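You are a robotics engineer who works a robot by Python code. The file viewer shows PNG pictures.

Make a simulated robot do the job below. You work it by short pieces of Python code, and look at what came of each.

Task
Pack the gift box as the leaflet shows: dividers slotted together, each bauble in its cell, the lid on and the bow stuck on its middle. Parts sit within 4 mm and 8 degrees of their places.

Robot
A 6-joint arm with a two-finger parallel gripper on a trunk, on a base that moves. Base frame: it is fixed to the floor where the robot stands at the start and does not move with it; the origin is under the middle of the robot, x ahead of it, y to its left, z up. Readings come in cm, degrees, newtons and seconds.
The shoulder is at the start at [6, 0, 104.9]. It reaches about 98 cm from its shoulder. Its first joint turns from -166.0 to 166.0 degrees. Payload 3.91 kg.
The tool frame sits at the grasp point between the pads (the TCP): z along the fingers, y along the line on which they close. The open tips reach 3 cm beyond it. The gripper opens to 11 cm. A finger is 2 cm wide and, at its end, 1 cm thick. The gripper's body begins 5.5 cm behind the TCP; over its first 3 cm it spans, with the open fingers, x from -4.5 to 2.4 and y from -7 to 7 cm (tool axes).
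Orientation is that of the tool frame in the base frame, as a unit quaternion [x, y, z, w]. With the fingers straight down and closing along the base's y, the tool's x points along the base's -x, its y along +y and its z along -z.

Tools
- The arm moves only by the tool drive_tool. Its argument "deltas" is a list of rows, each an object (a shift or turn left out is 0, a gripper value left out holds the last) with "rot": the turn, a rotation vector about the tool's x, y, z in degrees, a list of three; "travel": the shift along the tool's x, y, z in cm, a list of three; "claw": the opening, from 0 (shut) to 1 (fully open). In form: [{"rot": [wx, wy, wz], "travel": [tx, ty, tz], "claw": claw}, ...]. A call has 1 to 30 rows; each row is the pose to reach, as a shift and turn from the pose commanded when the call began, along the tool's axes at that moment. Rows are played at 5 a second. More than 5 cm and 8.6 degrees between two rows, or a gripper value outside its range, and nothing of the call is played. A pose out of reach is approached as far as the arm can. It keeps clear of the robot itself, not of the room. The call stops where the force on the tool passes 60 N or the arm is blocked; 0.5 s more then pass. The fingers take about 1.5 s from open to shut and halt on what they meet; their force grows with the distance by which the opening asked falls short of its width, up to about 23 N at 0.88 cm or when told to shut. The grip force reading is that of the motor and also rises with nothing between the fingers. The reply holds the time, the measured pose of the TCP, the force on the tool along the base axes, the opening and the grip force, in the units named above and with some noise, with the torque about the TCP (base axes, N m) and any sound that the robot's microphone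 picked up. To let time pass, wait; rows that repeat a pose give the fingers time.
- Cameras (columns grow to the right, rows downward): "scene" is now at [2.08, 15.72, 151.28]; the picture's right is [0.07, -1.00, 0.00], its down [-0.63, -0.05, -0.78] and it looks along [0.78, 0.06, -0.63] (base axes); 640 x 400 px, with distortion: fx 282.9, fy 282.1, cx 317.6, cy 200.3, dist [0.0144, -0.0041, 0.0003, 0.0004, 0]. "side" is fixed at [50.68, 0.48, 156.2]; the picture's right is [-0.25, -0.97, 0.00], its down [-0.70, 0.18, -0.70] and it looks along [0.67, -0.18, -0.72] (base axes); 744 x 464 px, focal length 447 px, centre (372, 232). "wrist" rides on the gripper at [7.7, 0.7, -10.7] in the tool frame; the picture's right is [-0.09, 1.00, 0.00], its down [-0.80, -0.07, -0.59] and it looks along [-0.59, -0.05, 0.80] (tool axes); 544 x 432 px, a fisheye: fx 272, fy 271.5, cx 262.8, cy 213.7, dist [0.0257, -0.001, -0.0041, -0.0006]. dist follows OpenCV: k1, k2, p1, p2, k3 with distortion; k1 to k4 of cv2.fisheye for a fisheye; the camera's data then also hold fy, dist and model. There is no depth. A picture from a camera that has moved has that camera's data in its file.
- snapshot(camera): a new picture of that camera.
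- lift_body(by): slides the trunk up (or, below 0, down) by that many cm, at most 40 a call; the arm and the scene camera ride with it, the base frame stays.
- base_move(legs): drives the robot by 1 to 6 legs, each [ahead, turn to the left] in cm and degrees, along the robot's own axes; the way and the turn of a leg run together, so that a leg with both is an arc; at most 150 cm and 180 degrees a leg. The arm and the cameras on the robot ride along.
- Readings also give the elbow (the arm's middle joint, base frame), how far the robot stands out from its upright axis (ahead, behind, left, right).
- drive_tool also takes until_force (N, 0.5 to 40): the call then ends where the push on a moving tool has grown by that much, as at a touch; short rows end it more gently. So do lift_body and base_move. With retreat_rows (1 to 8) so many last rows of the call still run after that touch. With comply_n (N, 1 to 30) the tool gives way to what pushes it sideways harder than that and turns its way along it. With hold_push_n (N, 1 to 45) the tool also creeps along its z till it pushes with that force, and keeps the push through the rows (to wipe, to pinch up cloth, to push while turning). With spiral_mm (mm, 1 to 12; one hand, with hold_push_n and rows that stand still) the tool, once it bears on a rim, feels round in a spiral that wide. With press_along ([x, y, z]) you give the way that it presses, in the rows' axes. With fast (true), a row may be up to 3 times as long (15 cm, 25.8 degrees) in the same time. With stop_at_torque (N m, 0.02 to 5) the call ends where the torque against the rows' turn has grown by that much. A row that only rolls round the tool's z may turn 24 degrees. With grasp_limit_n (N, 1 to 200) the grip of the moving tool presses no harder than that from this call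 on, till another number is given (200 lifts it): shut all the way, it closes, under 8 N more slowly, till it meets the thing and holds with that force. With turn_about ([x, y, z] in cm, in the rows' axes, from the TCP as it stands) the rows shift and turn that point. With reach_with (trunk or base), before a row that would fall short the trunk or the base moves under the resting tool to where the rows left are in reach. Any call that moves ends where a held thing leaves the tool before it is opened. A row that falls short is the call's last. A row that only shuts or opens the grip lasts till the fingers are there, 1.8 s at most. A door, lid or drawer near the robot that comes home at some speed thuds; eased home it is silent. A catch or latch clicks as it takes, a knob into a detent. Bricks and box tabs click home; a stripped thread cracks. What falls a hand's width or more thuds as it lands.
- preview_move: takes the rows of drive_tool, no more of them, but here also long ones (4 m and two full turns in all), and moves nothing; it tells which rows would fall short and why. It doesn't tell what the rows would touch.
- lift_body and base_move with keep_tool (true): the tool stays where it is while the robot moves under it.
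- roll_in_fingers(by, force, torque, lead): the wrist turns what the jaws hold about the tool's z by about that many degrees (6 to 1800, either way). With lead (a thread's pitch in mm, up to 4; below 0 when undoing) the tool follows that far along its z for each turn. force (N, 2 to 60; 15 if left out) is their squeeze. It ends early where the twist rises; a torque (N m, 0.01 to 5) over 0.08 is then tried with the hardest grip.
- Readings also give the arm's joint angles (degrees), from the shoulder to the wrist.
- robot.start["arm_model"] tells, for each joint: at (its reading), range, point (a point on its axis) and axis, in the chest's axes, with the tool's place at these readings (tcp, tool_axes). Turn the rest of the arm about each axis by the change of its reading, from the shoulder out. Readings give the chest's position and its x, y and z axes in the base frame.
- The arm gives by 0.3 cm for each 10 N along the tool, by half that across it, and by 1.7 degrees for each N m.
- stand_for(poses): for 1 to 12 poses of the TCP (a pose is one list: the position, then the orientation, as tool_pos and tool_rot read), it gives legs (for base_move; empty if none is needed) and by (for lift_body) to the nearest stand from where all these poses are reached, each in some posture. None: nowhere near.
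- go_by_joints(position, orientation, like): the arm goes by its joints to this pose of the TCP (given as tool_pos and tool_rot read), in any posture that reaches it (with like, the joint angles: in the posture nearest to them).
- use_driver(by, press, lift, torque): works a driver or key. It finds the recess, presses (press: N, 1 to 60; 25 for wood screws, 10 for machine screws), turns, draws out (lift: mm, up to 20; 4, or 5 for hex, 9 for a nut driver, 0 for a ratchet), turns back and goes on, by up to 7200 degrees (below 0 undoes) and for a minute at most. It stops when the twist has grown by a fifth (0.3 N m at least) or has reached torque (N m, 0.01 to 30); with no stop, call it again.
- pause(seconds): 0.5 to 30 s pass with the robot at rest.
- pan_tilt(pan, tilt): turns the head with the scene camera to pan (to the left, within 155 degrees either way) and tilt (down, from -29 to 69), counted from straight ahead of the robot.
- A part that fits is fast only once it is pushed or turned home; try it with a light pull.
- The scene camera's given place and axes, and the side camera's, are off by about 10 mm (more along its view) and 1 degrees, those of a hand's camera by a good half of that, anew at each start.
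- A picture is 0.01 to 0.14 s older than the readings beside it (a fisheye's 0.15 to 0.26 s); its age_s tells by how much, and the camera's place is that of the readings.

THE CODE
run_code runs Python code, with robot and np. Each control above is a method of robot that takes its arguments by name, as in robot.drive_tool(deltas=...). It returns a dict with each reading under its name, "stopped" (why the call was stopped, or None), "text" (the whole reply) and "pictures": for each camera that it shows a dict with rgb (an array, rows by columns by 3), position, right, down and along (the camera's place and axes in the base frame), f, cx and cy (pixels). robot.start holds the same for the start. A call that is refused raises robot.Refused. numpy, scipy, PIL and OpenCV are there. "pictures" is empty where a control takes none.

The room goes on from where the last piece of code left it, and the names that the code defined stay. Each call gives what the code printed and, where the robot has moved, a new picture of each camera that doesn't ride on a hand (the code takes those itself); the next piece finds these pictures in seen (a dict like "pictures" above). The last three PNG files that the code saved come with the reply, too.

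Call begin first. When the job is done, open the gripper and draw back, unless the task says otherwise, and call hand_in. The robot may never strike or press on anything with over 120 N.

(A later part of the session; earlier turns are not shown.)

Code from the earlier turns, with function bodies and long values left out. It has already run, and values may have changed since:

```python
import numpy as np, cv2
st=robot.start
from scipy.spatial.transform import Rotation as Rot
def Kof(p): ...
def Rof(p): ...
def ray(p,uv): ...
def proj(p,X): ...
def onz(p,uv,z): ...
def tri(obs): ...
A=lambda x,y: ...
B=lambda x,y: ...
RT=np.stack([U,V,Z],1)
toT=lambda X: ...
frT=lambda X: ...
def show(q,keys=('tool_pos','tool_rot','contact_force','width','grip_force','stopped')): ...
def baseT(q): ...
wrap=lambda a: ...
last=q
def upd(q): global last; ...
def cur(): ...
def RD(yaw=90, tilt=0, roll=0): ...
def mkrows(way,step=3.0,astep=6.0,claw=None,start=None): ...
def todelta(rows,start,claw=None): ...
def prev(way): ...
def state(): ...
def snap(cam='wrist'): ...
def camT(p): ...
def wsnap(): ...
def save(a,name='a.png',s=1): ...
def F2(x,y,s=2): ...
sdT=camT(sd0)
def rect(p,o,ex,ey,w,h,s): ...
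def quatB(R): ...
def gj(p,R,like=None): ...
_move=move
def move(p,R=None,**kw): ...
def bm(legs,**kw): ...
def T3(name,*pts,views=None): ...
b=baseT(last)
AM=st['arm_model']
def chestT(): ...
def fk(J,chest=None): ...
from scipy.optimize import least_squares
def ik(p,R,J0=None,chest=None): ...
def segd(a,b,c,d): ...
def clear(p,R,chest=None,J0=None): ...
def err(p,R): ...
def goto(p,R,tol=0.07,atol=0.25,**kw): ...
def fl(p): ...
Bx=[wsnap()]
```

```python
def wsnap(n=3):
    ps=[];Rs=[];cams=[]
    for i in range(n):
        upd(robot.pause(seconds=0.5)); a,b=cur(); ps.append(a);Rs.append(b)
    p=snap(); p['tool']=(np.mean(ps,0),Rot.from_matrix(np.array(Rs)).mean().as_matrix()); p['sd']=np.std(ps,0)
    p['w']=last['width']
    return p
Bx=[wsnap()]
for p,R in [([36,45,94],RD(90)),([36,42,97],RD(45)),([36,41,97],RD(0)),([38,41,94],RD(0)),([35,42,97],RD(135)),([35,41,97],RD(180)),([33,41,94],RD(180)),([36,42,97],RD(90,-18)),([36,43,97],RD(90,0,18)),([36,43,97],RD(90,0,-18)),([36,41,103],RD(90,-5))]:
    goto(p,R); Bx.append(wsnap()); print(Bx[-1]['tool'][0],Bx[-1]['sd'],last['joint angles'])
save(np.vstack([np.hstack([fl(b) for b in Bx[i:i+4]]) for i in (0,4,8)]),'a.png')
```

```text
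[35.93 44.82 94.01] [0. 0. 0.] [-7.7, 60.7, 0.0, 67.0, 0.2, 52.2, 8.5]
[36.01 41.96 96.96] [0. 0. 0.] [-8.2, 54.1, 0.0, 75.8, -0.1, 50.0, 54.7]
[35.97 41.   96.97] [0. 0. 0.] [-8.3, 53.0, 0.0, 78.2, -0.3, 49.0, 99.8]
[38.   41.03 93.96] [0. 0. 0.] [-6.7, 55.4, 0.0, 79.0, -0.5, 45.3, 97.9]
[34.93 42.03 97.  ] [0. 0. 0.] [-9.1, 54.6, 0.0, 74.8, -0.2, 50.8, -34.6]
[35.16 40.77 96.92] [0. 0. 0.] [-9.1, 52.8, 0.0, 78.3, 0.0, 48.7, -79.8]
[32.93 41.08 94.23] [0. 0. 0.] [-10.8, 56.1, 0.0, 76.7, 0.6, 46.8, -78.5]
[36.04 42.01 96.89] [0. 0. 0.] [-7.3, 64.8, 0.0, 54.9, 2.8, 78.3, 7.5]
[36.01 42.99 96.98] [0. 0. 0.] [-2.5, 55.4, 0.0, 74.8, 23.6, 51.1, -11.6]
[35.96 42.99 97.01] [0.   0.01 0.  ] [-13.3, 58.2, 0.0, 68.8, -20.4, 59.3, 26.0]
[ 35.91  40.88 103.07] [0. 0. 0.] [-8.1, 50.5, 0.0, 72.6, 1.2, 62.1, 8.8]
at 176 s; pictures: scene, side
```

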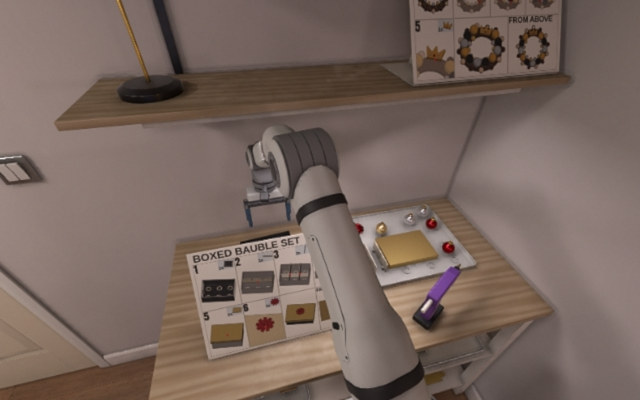

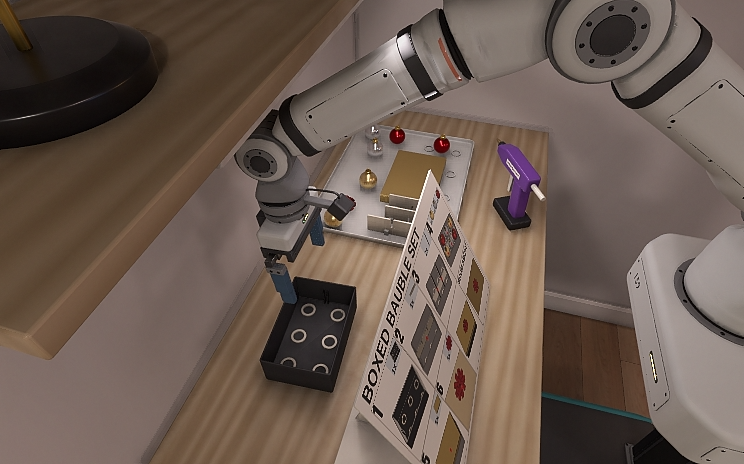

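```python
from scipy import ndimage as ndi
def fit_ring(p,X,rad=0.98,nrm=(0,0,1),verbose=False):
    # rectify round X on its level plane, and find the ring centre by matching
    s=30;w=4.4
    im=rect(p,np.array(X)+[-w/2,w/2,0],[1,0,0],[0,-1,0],w,w,s).astype(np.float32).mean(2)
    n=int(3.0*s)|1; yy,xx=np.mgrid[:n,:n]-n//2; rr=np.hypot(xx,yy)/s
    t=np.exp(-((rr-rad)/0.17)**2).astype(np.float32)
    m=cv2.matchTemplate(im,t,cv2.TM_CCOEFF_NORMED); j,i=np.unravel_index(m.argmax(),m.shape)
    if not(0<i<m.shape[1]-1 and 0<j<m.shape[0]-1): return None,0
    di=0.5*(m[j,i-1]-m[j,i+1])/(m[j,i-1]-2*m[j,i]+m[j,i+1]); dj=0.5*(m[j-1,i]-m[j+1,i])/(m[j-1,i]-2*m[j,i]+m[j+1,i])
    Y=np.array(X)+[-w/2+(i+di+n//2)/s,w/2-(j+dj+n//2)/s,0]
    return Y,m.max()
RG=np.array([onz(Bx[0],F2(*uv),82.7) for uv in [(397,657),(512,645),(629,627),(404,773),(528,762),(653,741)]]);print(RG)
for rad in (0.8,0.9,1.0,1.1,1.2): print(rad,fit_ring(Bx[0],RG[1],rad))
for d in ([2,0,0],[-2,0,0],[0,2,0],[0,-2,0],[0,0,2],[0,0,-2],[0,0,0],[0,0,0]):
    upd(robot.drive_tool(deltas=[{'travel':d},{'travel':d},{'travel':[0,0,0]}]))
    p=wsnap(1); Y=np.array([fit_ring(p,X)[0] for X in RG])
    print(d,p['tool'][0],last['tool_rot'],'px',np.mean(proj(p,Y),0),'ring',Y.mean(0)[:2],p['position'])
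save(np.vstack([np.hstack([fl(b) for b in Bx[i:i+4]]) for i in (0,4,8)]),'d.png',0.7)
```

```text
[[27.38 43.02 82.7 ]
 [33.29 43.43 82.7 ]
 [39.27 43.84 82.7 ]
 [27.76 37.1  82.7 ]
 [33.7  37.5  82.7 ]
 [39.65 37.9  82.7 ]]
0.8 (array([32.93, 43.  , 82.7 ]), np.float32(0.22931686))
0.9 (array([33.08, 43.07, 82.7 ]), np.float32(0.23804511))
1.0 (array([33.31, 43.29, 82.7 ]), np.float32(0.36087635))
1.1 (array([33.31, 43.41, 82.7 ]), np.float32(0.74650365))
1.2 (array([33.31, 43.42, 82.7 ]), np.float32(0.93443924))
[2, 0, 0] [ 36.04  41.14 103.05] [-0.497, 0.866, -0.022, -0.041] px [284.51 116.34] ring [33.5  40.53] [ 35.32  34.35 114.35]
[-2, 0, 0] [ 36.05  40.8  103.21] [-0.497, 0.866, -0.022, -0.041] px [283.9  118.34] ring [33.63 40.58] [ 35.41  34.17 114.41]
[0, 2, 0] [ 35.99  40.77 102.98] [-0.497, 0.866, -0.022, -0.041] px [283.47 118.47] ring [33.68 40.38] [ 35.36  33.99 114.21]
[0, -2, 0] [ 35.7   40.95 102.86] [-0.497, 0.866, -0.022, -0.041] px [282.65 117.08] ring [33.59 40.45] [ 35.17  34.21 114.18]
[0, 0, 2] [ 35.98  40.97 103.02] [-0.497, 0.866, -0.022, -0.041] px [283.13 116.96] ring [33.62 40.4 ] [ 35.31  34.23 114.47]
[0, 0, -2] [ 35.8   41.   102.95] [-0.497, 0.866, -0.022, -0.041] px [282.05 116.7 ] ring [33.62 40.44] [ 35.14  34.26 114.44]
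[0, 0, 0] [ 35.8   41.   102.95] [-0.497, 0.866, -0.022, -0.041] px [282.1  116.68] ring [33.61 40.44] [ 35.14  34.26 114.44]
[0, 0, 0] [ 35.8   41.   102.95] [-0.497, 0.866, -0.022, -0.041] px [282.1  116.72] ring [33.61 40.45] [ 35.14  34.26 114.44]
at 188 s; pictures: scene, side, d.png
```

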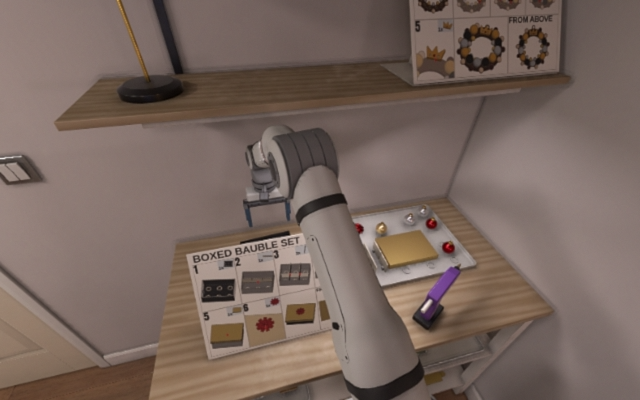

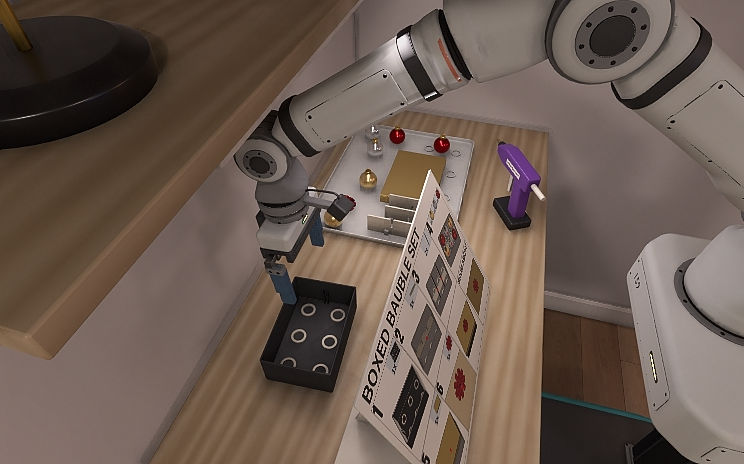

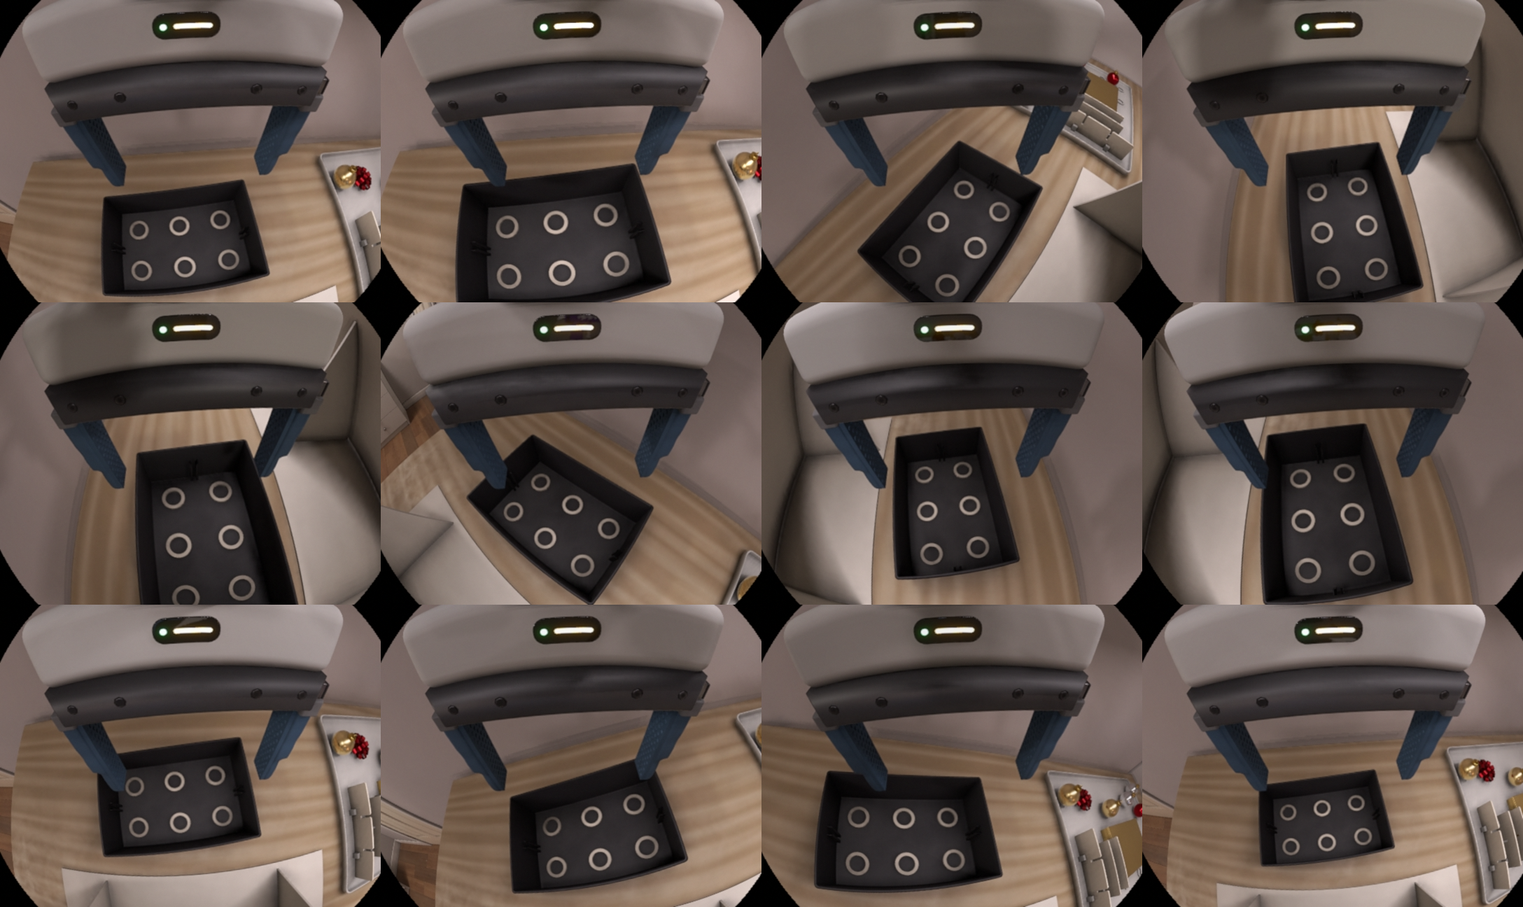

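```python
# nominal mount
Rn=Rot.from_matrix(np.array([b['tool'][1].T@Rof(b) for b in Bx])).mean().as_matrix()
tn=np.mean([b['tool'][1].T@(b['position']-b['tool'][0]) for b in Bx],0); print(tn, np.std([b['tool'][1].T@(b['position']-b['tool'][0]) for b in Bx],0))
def withpose(p,pos,R):
    q=dict(p);q['position']=np.array(pos);q['right'],q['down'],q['along']=R[:,0],R[:,1],R[:,2];return q
def toolavg(b):
    # mean of the two noisy reports of the tool's pose
    R2=Rof(b)@Rn.T; u,_,vt=np.linalg.svd(R2+b['tool'][1]); R=u@vt
    return (b['tool'][0]+b['position']-R@tn)/2,R
def ringobs(p,RG,rad=1.2,thr=0.8):
    o=[]
    for k,X in enumerate(RG):
        uv=proj(p,X)
        if not(8<uv[0]<536 and 14<uv[1]<424): continue
        Y,sc=fit_ring(p,X,rad)
        if Y is not None and sc>thr: o.append((k,proj(p,Y)))
    return o
def gridpts(g):
    c,s=np.cos(np.radians(g[3])),np.sin(np.radians(g[3]))
    L=np.array([[i*g[4],j*g[5]] for j in(0.5,-0.5) for i in(-1,0,1)])
    return np.c_[g[0]+L[:,0]*c-L[:,1]*s,g[1]+L[:,0]*s+L[:,1]*c,np.full(6,g[2])]
def fit_ring_wide(p,X):
    best=(None,0)
    for d in [(0,0),(.6,0),(-.6,0),(0,.6),(0,-.6),(.6,.6),(-.6,.6),(.6,-.6),(-.6,-.6)]:
        Y,sc=fit_ring(p,np.array(X)+[*d,0],1.2)
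        if sc>best[1]: best=(Y,sc)
    return best
obs=[]
for b in Bx:
    o=[]
    for k,X in enumerate(RG):
        Y,sc=fit_ring_wide(b,X)
        if sc>0.8 and 14<proj(b,Y)[1]: o.append((k,proj(b,Y)))
    obs.append(o)
print([len(o) for o in obs])
def camof(b,tp,he): return withpose(b,tp[0]+tp[1]@(tn+he[:3]),tp[1]@Rn@Rot.from_rotvec(he[3:6],degrees=True).as_matrix())
def pert(tp,d): return tp[0]+d[:3],Rot.from_rotvec(d[3:],degrees=True).as_matrix()@tp[1]
TP=[toolavg(b) for b in Bx]
def res(x):
    g,he=x[:6],x[6:12];G=gridpts(g);r=[]
    for i,(b,o) in enumerate(zip(Bx,obs)):
        d=x[12+6*i:18+6*i];c=camof(b,pert(TP[i],d),he);uv=proj(c,G)
        for k,u in o: r+=list((uv[k]-u)/0.15)
        r+=list(d[:3]/0.055)+list(d[3:]/0.07)
    r+=list(he[:3]/0.6)+list(he[3:]/0.8)
    return np.array(r)
s=least_squares(res,np.r_[33.5,40.5,82.7,4,6,6,np.zeros(6+6*len(Bx))]);x=s.x
cov=np.linalg.inv(s.jac.T@s.jac);print('grid',x[:6],'he',x[6:12]);print(np.sqrt(np.diag(cov))[:12], np.sqrt(np.mean(s.fun**2)));print(x[12:].reshape(-1,6))
```

```text
[  7.73   0.65 -10.65] [0.08 0.08 0.09]
[6, 6, 6, 6, 5, 6, 6, 6, 6, 6, 6, 6]
grid [33.91 40.1  82.57  3.93  5.91  5.91] he [ 0.3  -0.45  0.33 -0.02  0.32  0.01]
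[0.02 0.02 0.15 0.29 0.04 0.04 0.06 0.05 0.12 0.09 0.18 0.25] 0.36655897865468295
[[ 0.02 -0.08  0.02 -0.04 -0.01  0.01]
 [-0.01  0.03  0.04  0.01 -0.    0.02]
 [-0.01 -0.01  0.02 -0.01  0.    0.07]
 [ 0.02  0.04  0.06  0.03 -0.01 -0.  ]
 [ 0.   -0.01 -0.05  0.   -0.    0.01]
 [ 0.02 -0.01 -0.07 -0.   -0.01 -0.03]
 [-0.05  0.08  0.06  0.03  0.03 -0.01]
 [ 0.   -0.05 -0.07 -0.01 -0.01  0.01]
 [-0.01  0.02  0.02  0.01 -0.   -0.03]
 [ 0.   -0.01  0.02 -0.    0.01 -0.01]
 [ 0.04 -0.   -0.04  0.   -0.02 -0.01]
 [-0.03  0.01 -0.02  0.01  0.02 -0.01]]
at 188 s; pictures: none, as the robot has not moved
```

```python
HE=x[6:12].copy(); GR=x[:6].copy()
BxC=[camof(b,pert(TP[i],x[12+6*i:18+6*i]),HE) for i,b in enumerate(Bx)]
ct=camof(Bx[0],(np.zeros(3),np.eye(3)),HE)   # camera in tool frame
def toF2(uv,s=2): uv=np.atleast_2d(uv); return np.c_[(543-uv[:,0]+0.5)*s-0.5,(431-uv[:,1]+0.5)*s-0.5]
def crop(p,c,hw=40,s=8,marks=(),gain=1,lines=()):
    # c: centre in raw pixels; picture shown turned by 180 degrees for the wrist camera
    hw=np.broadcast_to(hw,2); sg=-1 if p.get('model')=='fisheye' else 1
    xs,ys=np.meshgrid(np.arange(int(2*hw[0]*s)),np.arange(int(2*hw[1]*s)))
    mx=(c[0]+sg*(xs/s-hw[0])).astype(np.float32);my=(c[1]+sg*(ys/s-hw[1])).astype(np.float32)
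    im=cv2.remap(p['rgb'],mx,my,cv2.INTER_CUBIC)
    if gain!=1: im=(255*(im/255.)**(1/gain)).astype(np.uint8)
    f=lambda m:tuple(int(round(v)) for v in (sg*(np.array(m)-c)+hw)*s)
    for m in marks: cv2.circle(im,f(m),2,(0,255,0),-1)
    for ln in lines:
        P=proj(p,np.linspace(ln[0],ln[1],12))
        for a,b in zip(P[:-1],P[1:]): cv2.line(im,f(a),f(b),(0,255,0),1)
    return im
def uncrop(c,xy,hw=40,s=8,sg=-1): return np.array(c)+sg*(np.array(xy)/s-np.broadcast_to(hw,2))
ims=[]
for sy in(1,-1):
    P=np.array([[a,sy*b,z] for a in(1,-1) for b in(5.505,6.505) for z in(3,0)]);uv=proj(ct,P)
    ims.append(crop(ct,uv.mean(0),45,7,uv,1.6))
save(np.hstack(ims),'a.png')
def boxpt(a,b,z,g=None):
    g=GR if g is None else g
    c,s=np.cos(np.radians(g[3])),np.sin(np.radians(g[3])); return np.array([g[0]+a*c-b*s,g[1]+a*s+b*c,z])
def tobox(X,g=None):
    g=GR if g is None else g
    c,s=np.cos(np.radians(g[3])),np.sin(np.radians(g[3]));d=np.array(X)[:2]-g[:2];return np.array([d[0]*c+d[1]*s,-d[0]*s+d[1]*c,X[2]])
ims=[]
for i,e in [(4,1),(7,-1),(1,1),(1,-1),(2,1),(5,-1)]:
    ims.append(crop(BxC[i],proj(BxC[i],boxpt(e*8.6,0,84.5)),30,8,gain=2.2))
save(np.vstack([np.hstack(ims[:3]),np.hstack(ims[3:])]),'b.png')
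```

```text
at 188 s; pictures: a.png, b.png
```

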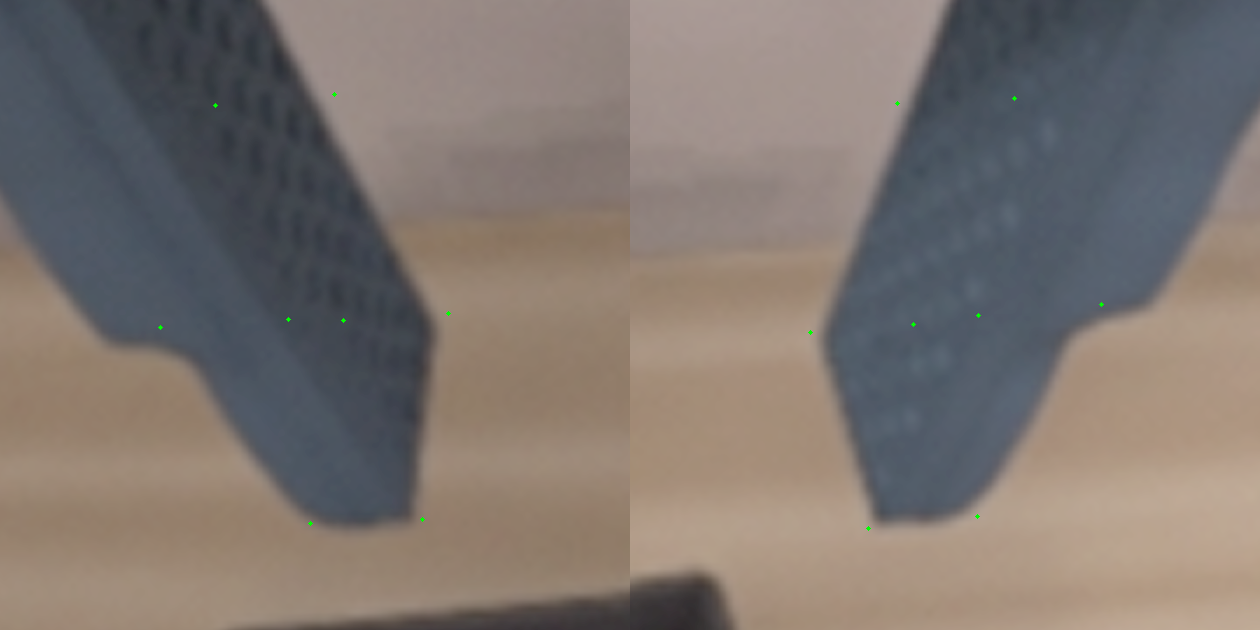

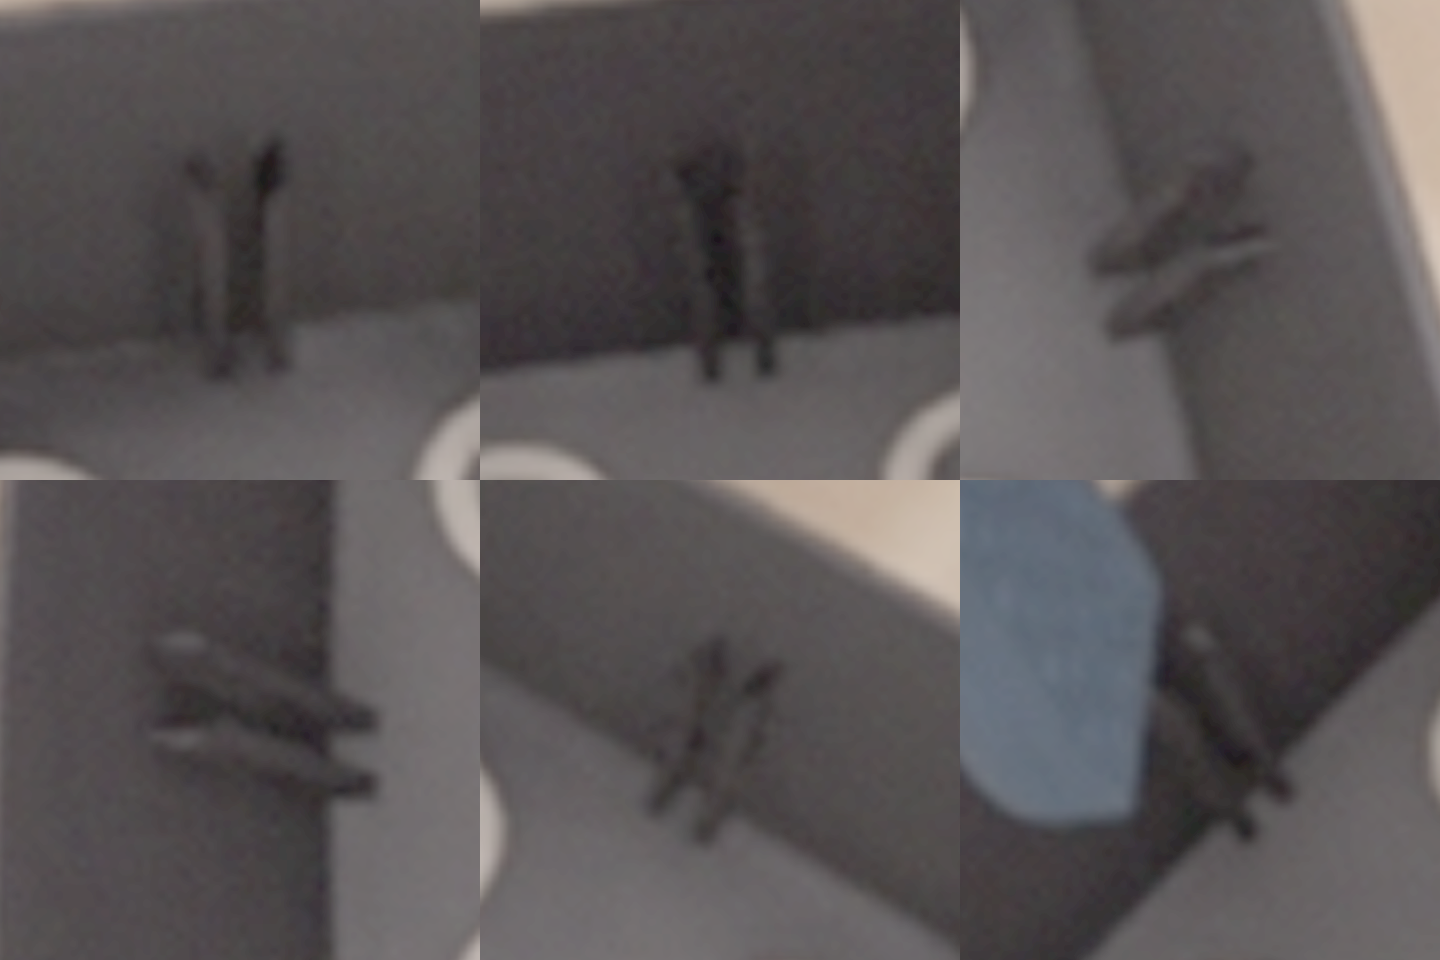

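```python
def edgepts(p,a,b,n=14,hw=5,pol=0,ch=None,t0=0.12):
    # strongest grey-level step across the projected line a-b; returns pixel points
    g=p['rgb'].astype(np.float32); g=g.mean(2) if ch is None else g@np.array(ch,np.float32)
    a,b=np.array(a,float),np.array(b,float); out=[]
    for t in np.linspace(t0,1-t0,n):
        u=proj(p,a+(b-a)*t);d=proj(p,a+(b-a)*(t+.01))-u;d/=np.linalg.norm(d);nn=np.array([-d[1],d[0]])
        if not(hw+3<u[0]<g.shape[1]-hw-3 and hw+3<u[1]<g.shape[0]-hw-3): continue
        ss=np.arange(-hw,hw+.01,.25)
        pr=np.mean([ndi.map_coordinates(g,[(u[1]+k*d[1]+ss*nn[1]),(u[0]+k*d[0]+ss*nn[0])],order=1) for k in(-2,-1,0,1,2)],0)
        gr=ndi.gaussian_filter1d(pr,3,order=1,mode='nearest')*4
        sc=np.abs(gr) if pol==0 else gr*pol
        k=sc.argmax()
        if 0<k<len(ss)-1:
            dk=0.5*(sc[k-1]-sc[k+1])/(sc[k-1]-2*sc[k]+sc[k+1]-1e-9)
            out.append((u+nn*(ss[k]+dk*.25),sc[k]))
    return out
def linedist(p,uv,a,b):
    # angular distance (in about pixels) of pixel rays from the plane through camera and line a-b
    n=np.cross(np.array(a)-p['position'],np.array(b)-p['position']);n/=np.linalg.norm(n)
    return np.atleast_2d(ray(p,uv))@n*p['f']
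def rectC(g,L,W,z): return [boxpt(a*L/2,b*W/2,z,g) for a,b in[(-1,-1),(1,-1),(1,1),(-1,1)]]
X,e=tri([(BxC[0],F2(296,563)),(BxC[1],F2(463/.7-544,185/.7,1))]);print(tobox(X),e)
par=np.array([0,0,0,18.1,12.2,88.2])
def rimC(par):
    g=GR.copy();g[0]+=par[0];g[1]+=par[1];g[3]+=par[2];return rectC(g,*par[3:])
for hw in(9,4,3):
    C=rimC(par);E=[]
    for p in BxC:
        for k in range(4):
            e=[u for u,s_ in edgepts(p,C[k],C[(k+1)%4],hw=hw) if s_>15]
            if len(e)>3: E.append((p,k,np.array(e)))
    def f(par):
        C=rimC(par);return np.concatenate([linedist(p,e,C[k],C[(k+1)%4]) for p,k,e in E])
    s=least_squares(f,par,loss='cauchy',f_scale=0.5);par=s.x;print(par,np.median(abs(s.fun)),len(s.fun))
RIM=par.copy()
cs={}
for i,e in [(4,1),(7,-1),(1,1),(1,-1),(2,1),(5,-1)]: cs[i,e]=proj(BxC[i],boxpt(e*8.6,0,84.5))
uc=lambda i,e,xy:(BxC[i],uncrop(cs[i,e],xy,30,8))
for n,o in [('back rib foot',[uc(4,1,(220,378)),uc(1,1,(1092-960,265)),uc(2,1,(655-480,810-480))]),('front rib foot',[uc(4,1,(277,372)),uc(1,1,(1112-960,330)),uc(2,1,(703-480,842-480))]),('front top',[uc(4,1,(277,143)),uc(1,1,(1275-960,243)),uc(2,1,(780-480,665-480))]),('back top',[uc(4,1,(190,152)),uc(1,1,(1250-960,152)),uc(2,1,(720-480,638-480))])]:
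    X,e=tri(o);print(n,tobox(X),e)
```

```text
[-9.13  6.08 88.13] [0.3, 0.4]
[-0.01  0.01 -0.02 18.1  12.18 88.29] 0.11305734730031644 539
[-0.    0.01 -0.02 18.1  12.18 88.29] 0.1092245907384342 550
[-0.    0.01 -0.02 18.1  12.18 88.29] 0.1096703428891773 551
back rib foot [ 8.14  0.35 82.39] [0.2, 0.1, 0.2]
front rib foot [ 8.27 -0.34 82.09] [0.1, 0.3, 0.3]
front top [ 8.73 -0.44 86.03] [0.1, 0.2, 0.2]
back top [ 8.81  0.41 85.87] [0.7, 0.5, 0.8]
at 188 s; pictures: none, as the robot has not moved
```

```python
def csnap():
    p=wsnap(1); tp=toolavg(p); c=camof(p,tp,HE); c['tool']=tp; return c
def mv(p,R,**kw):
    p=np.array(p,float); q=_move(p,R,**kw)
    if not q['stopped']:
        e,a=err(p,R)
        if e>1.2 or a>3: print('SHORT',e,a,last['joint angles'])
        elif e>0.25 or a>0.4: q=_move(p,R)
    return q
mv([40,43,100],RD(90)); D=[]
for p,R in [([64,40,97],RD(90)),([66,34,95],RD(90)),([72,35,95],RD(90)),([72,34,96],RD(180)),([66,38,96],RD(180))]:
    mv(p,R); D.append(csnap()); print(D[-1]['tool'][0])
save(np.hstack([fl(D[0]),fl(D[1])]),'a.png',1.5);save(fl(D[2]),'b.png',2);save(np.hstack([fl(D[3]),fl(D[4])]),'c.png',1.5)
```

```text
[63.95 40.18 97.  ]
[65.79 34.08 94.91]
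[71.8  34.99 95.07]
[72.08 33.84 96.11]
[66.   37.85 95.92]
at 202 s; pictures: scene, side, a.png, b.png, c.png
```

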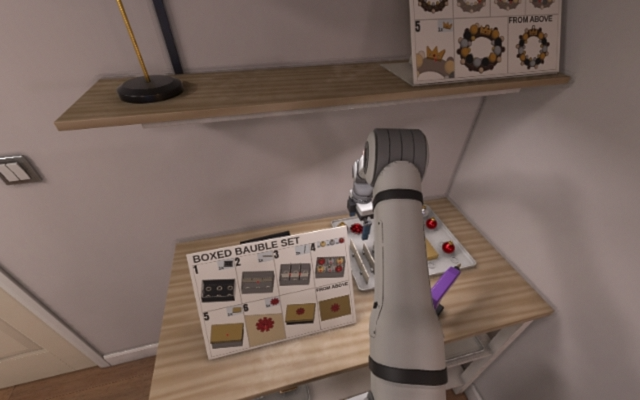

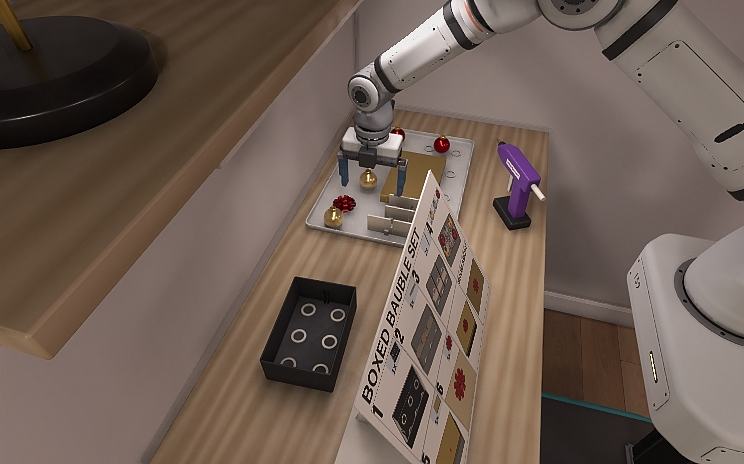

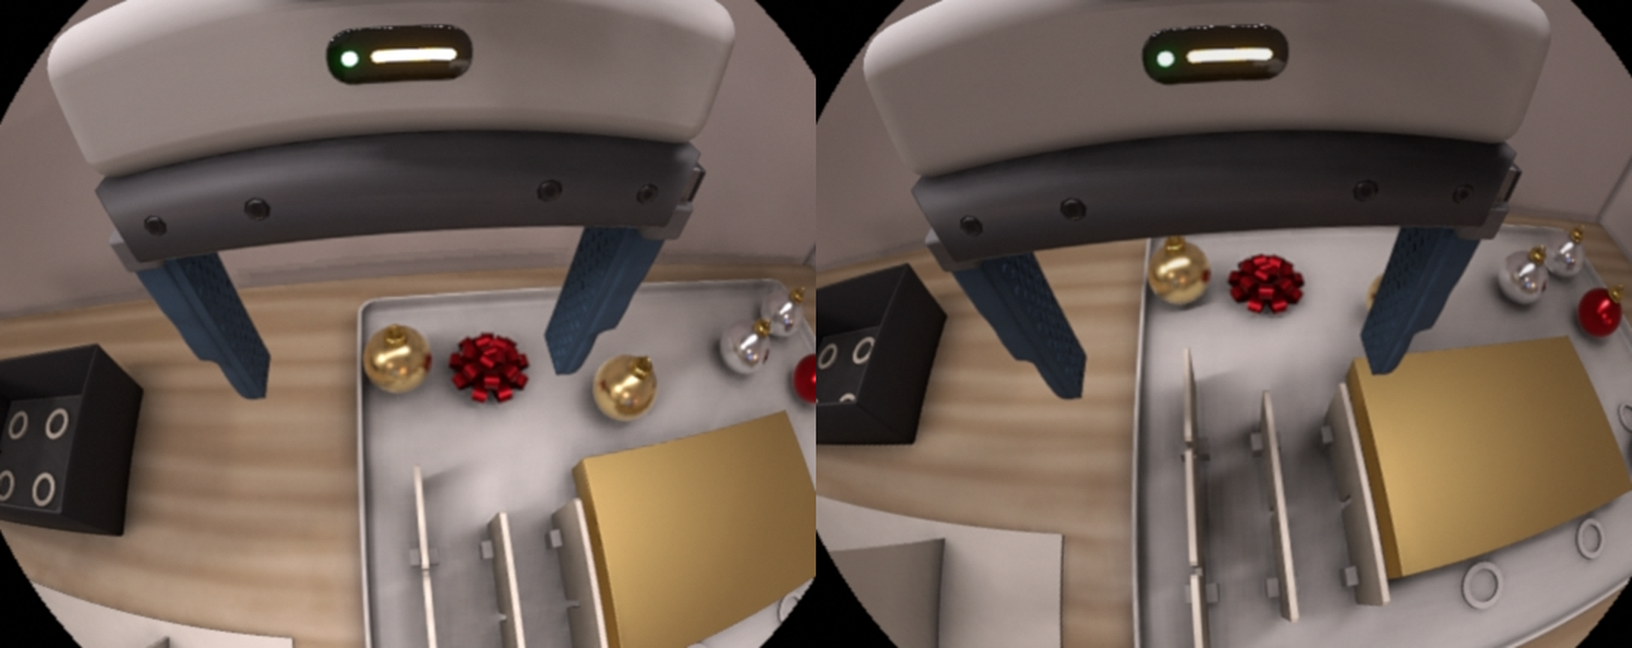

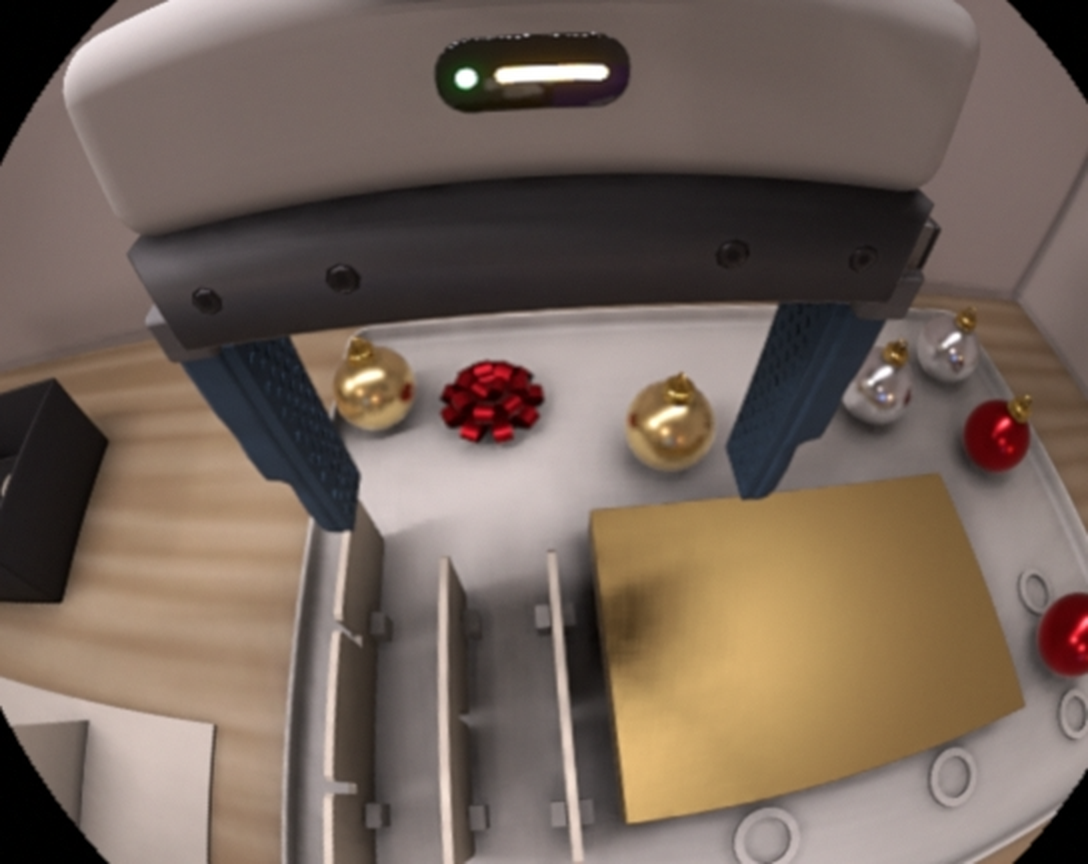

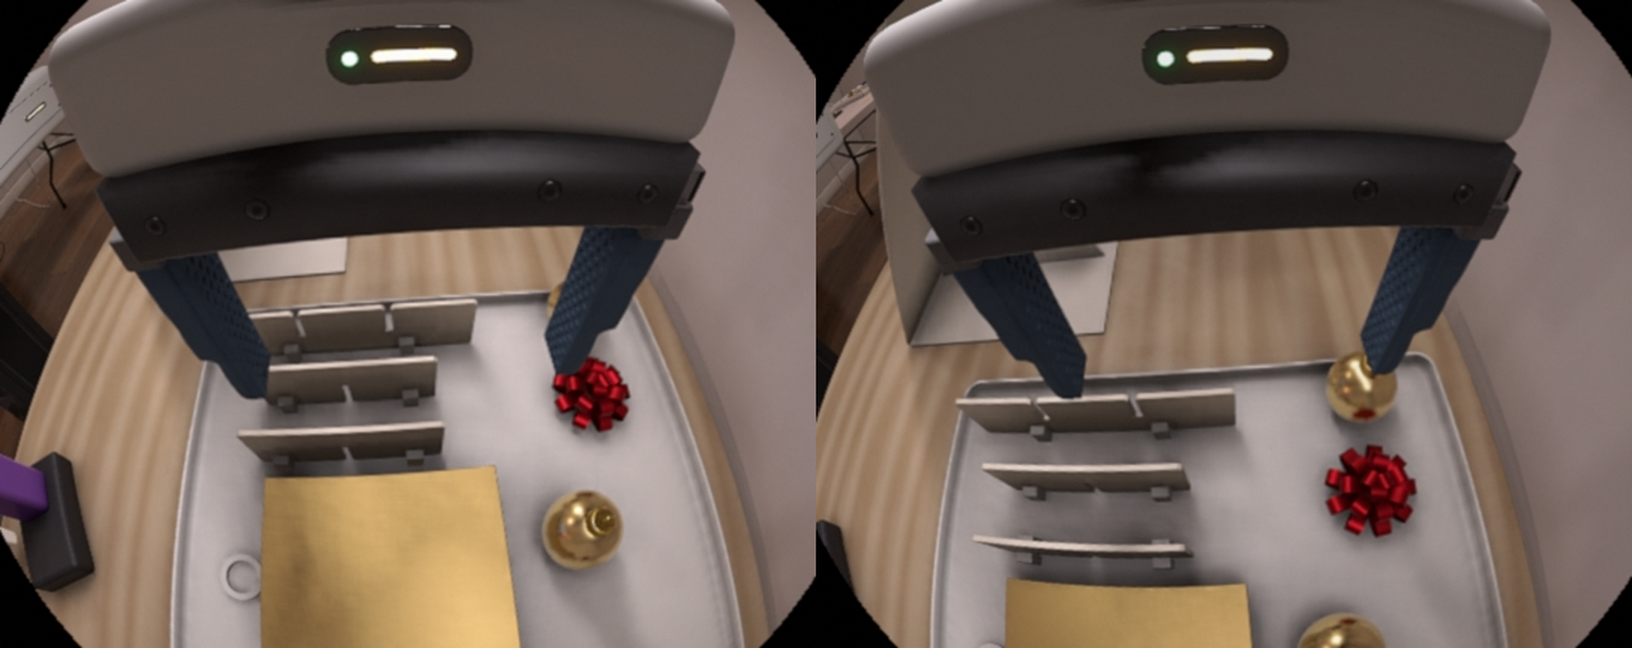

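```python
def tt(n,*o):
    X,e=tri([(D[i],F2(x_-(816 if (i in(1,4)) else 0),y_,2 if i==2 else 1.5)) for i,x_,y_ in o]);print(n,X,e);return X
La=tt('long far',(0,417,466),(1,1187,349),(3,477,302),(4,1235,393))
Ls1=tt('long slot far',(0,426,570),(1,1189,446),(2,338,627),(3,388,307),(4,1134,396))
Ls2=tt('long slot near',(1,1195,570),(2,329,788),(3,296,313),(4,1034,400))
Lz=onz(D[4],F2(957-816,402,1.5),La[2]);print('long near',Lz)
A1=tt('s1 far',(0,503,514),(1,1267,393),(2,445,559),(3,436,359),(4,1184,467))
A2=tt('s1 near',(1,1294,619),(4,983,467))
B1=tt('s2 far',(0,578,502),(1,1345,385),(2,552,551),(3,443,426),(4,1187,548))
B2=tt('s2 near',(1,1386,602),(2,578,860),(3,239,434),(4,975,540))
tt('lid bl',(0,583,459),(1,1357,359),(2,591,510),(3,495,466),(4,1246,585));tt('lid fl',(1,1402,574),(2,628,823),(3,264,479),(4,1007,578))
# side view of dividers
ims=[rect(D[3],[u0,20,87.5],[0,1,0],[0,0,-1],20,6,60) for u0 in(La[0]+.15,A1[0]+.15,B1[0]+.15)]
save(np.vstack(ims),'a.png')
save(rect(D[4],[La[0]+.15,20,87.5],[0,1,0],[0,0,-1],20,6,60),'b.png')
```

```text
long far [63.96 38.44 86.64] [0.3, 1.0, 0.8, 1.6]
long slot far [63.86 32.88 86.64] [2.7, 0.5, 1.7, 0.1, 0.5]
long slot near [63.84 26.92 86.72] [1.0, 1.1, 0.7, 0.9]
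long near [63.9  21.25 86.64]
s1 far [67.93 35.44 86.6 ] [1.3, 0.5, 1.2, 0.4, 0.8]
s1 near [67.88 24.34 86.73] [2.3, 1.7]
s2 far [72.02 35.42 86.64] [0.7, 0.5, 1.5, 0.5, 0.7]
s2 near [71.93 24.35 86.62] [1.2, 1.5, 0.3, 1.8]
lid bl [73.89 38.16 84.58] [1.0, 0.8, 1.2, 0.7, 1.6]
lid fl [73.78 25.28 84.48] [2.4, 0.6, 1.4, 1.3]
at 202 s; pictures: a.png, b.png
```

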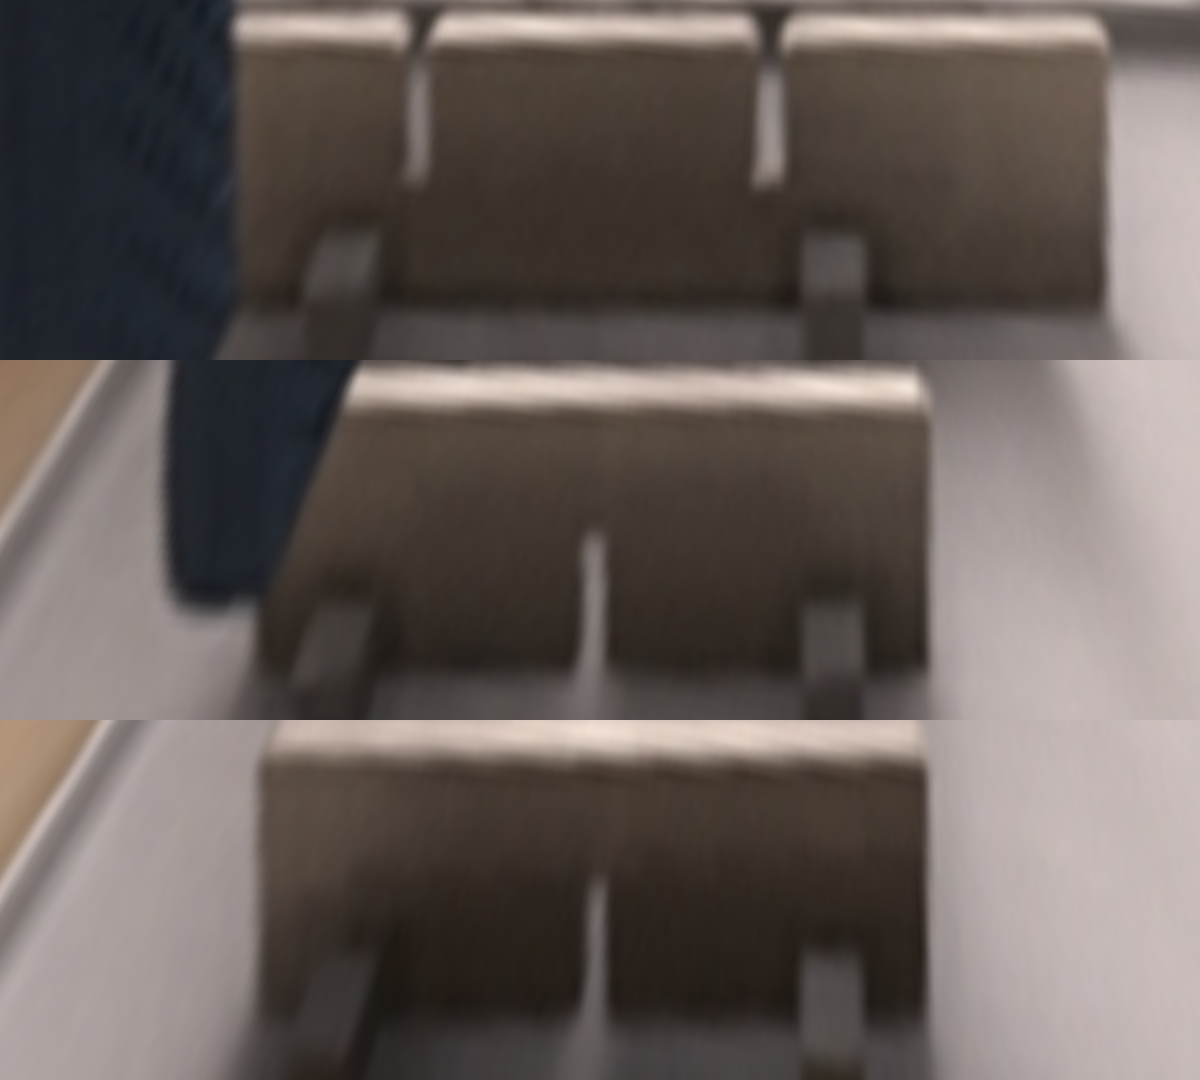

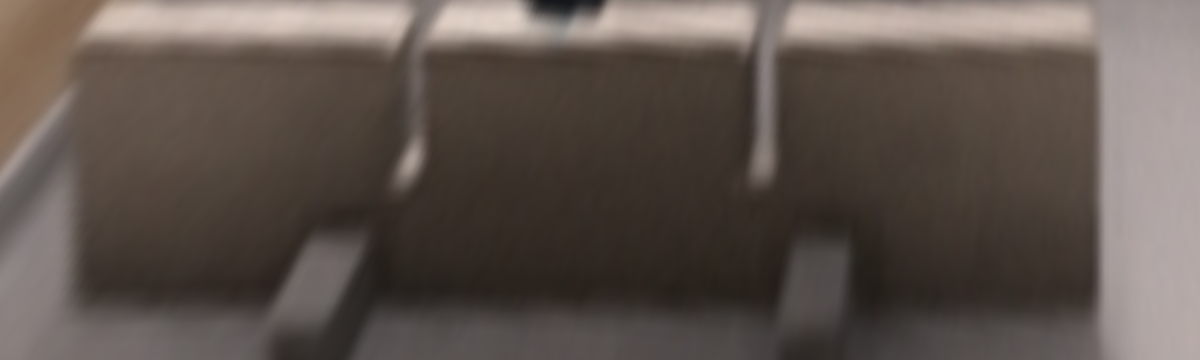

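```python
def claw(w,n=3,**kw):
    q=upd(robot.drive_tool(deltas=[{'claw':float(np.clip(w/11.01,0,1))}]*n,**kw))
    if q['stopped']: print('STOP',q['stopped'])
    return q
def rel(d,rot=(0,0,0),step=1.0,hold=0,**kw):
    # shift d and turn rot (table axes) from the commanded pose
    p,R=cur(); d=np.array(d,float); rot=np.array(rot,float)
    n=int(max(1,np.ceil(np.linalg.norm(d)/step-1e-6),np.ceil(np.linalg.norm(rot)/6)))
    rows=[{'travel':[float(v) for v in R.T@d*i/n],'rot':[float(v) for v in R.T@rot*i/n]} for i in list(range(1,n+1))+[n]*hold]
    q=upd(robot.drive_tool(deltas=rows,**kw))
    if q['stopped']: print('STOP',q['stopped'])
    return q
def snd(q):
    for l in q['text'].split('\n'):
        if any(k in l.lower() for k in('sound','heard','click','thud','microphone','crack')): print('  ',l)
mv([68,36,96],RD(90)); claw(1.8)
Rg=RD(89.7); mv([63.9,29.87,91],Rg,via=[([64.5,31,94],Rg)]); state()
c=csnap(); print(c['tool'][0]); 
save(crop(c,(265,100),(90,100),5,gain=1.3,lines=[(La,Lz)]),'a.png')
```

```text
T [63.84 29.93 90.9 ] z [-0. -0. -1.] y [-1.    0.01  0.  ] F [-0.68  0.18 -0.7 ] w 1.84 0.0 J [19.5, 49.5, 0.0, 99.2, 0.3, 31.6, -18.0] elb [ 56.73   8.28 140.98]
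[63.91 29.85 90.9 ]
at 211 s; pictures: scene, side, a.png
```

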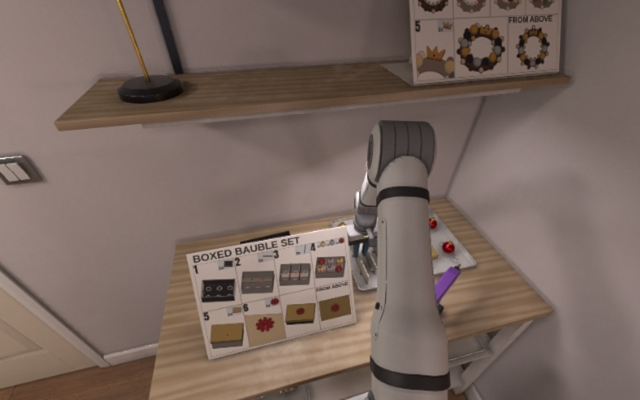

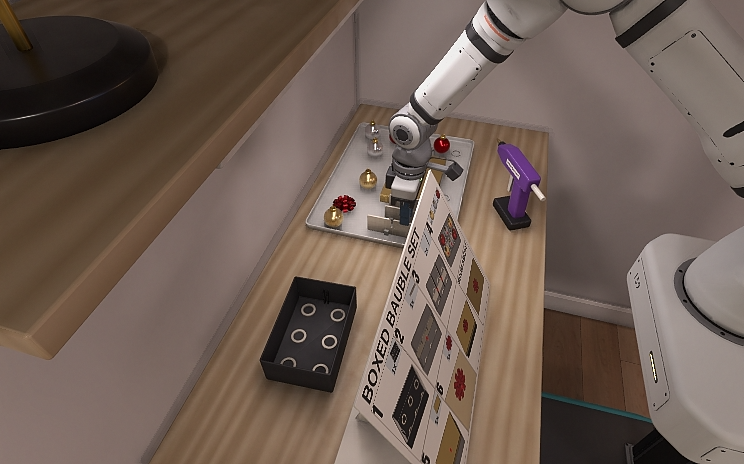

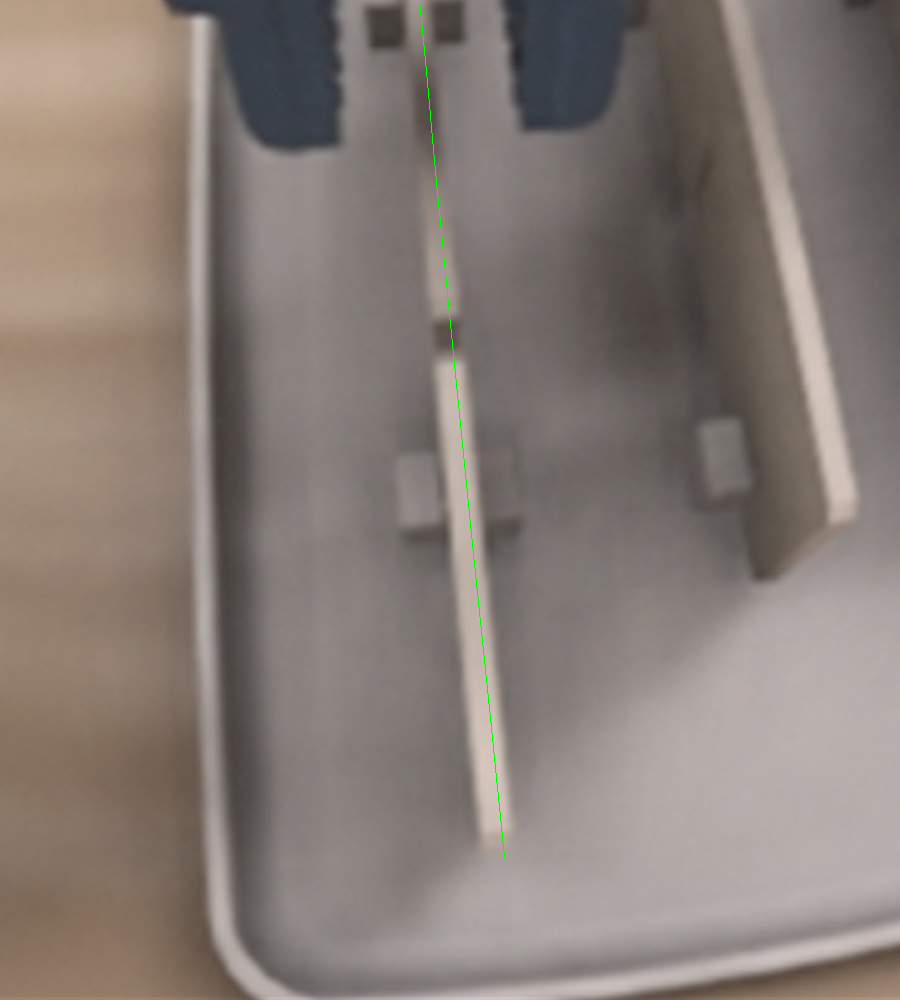

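```python
rel([-0.07,0,-2.9],until_force=4); state()
c0=csnap()
q=claw(0,n=4); state(); snd(q)
c1=csnap()
q=rel([0,0,2.5],step=0.4,until_force=8); state(); snd(q)
q=rel([0,0,4]); state()
HL=csnap()
save(np.hstack([crop(c,(265,110),(60,110),4,gain=1.3) for c in(c0,c1,HL)]),'a.png')
```

```text
T [63.88 29.83 87.88] z [-0. -0. -1.] y [-1.    0.01  0.  ] F [-0.32  0.16 -0.2 ] w 1.84 0.1 J [19.4, 52.9, 0.0, 98.2, 0.3, 29.0, -18.0] elb [ 57.35   9.72 138.63]
T [63.83 29.78 87.87] z [-0. -0. -1.] y [-1.    0.01  0.  ] F [-1.05  1.01 -0.2 ] w 0.21 22.7 J [19.4, 52.9, 0.0, 98.4, 0.3, 28.9, -18.0] elb [ 57.35   9.72 138.63]
T [63.78 29.78 90.32] z [-0. -0. -1.] y [-1.    0.01  0.  ] F [ 0.44 -0.56  0.3 ] w 0.21 23.5 J [19.3, 50.1, 0.0, 99.1, 0.3, 31.0, -17.9] elb [ 56.88   8.62 140.86]
T [63.71 29.71 94.43] z [-0. -0. -1.] y [-1.    0.01  0.  ] F [-0.72 -0.76  0.7 ] w 0.21 23.1 J [19.3, 45.5, 0.0, 100.0, 0.3, 34.7, -17.8] elb [ 56.33   7.19 143.23]
at 218 s; pictures: scene, side, a.png
```

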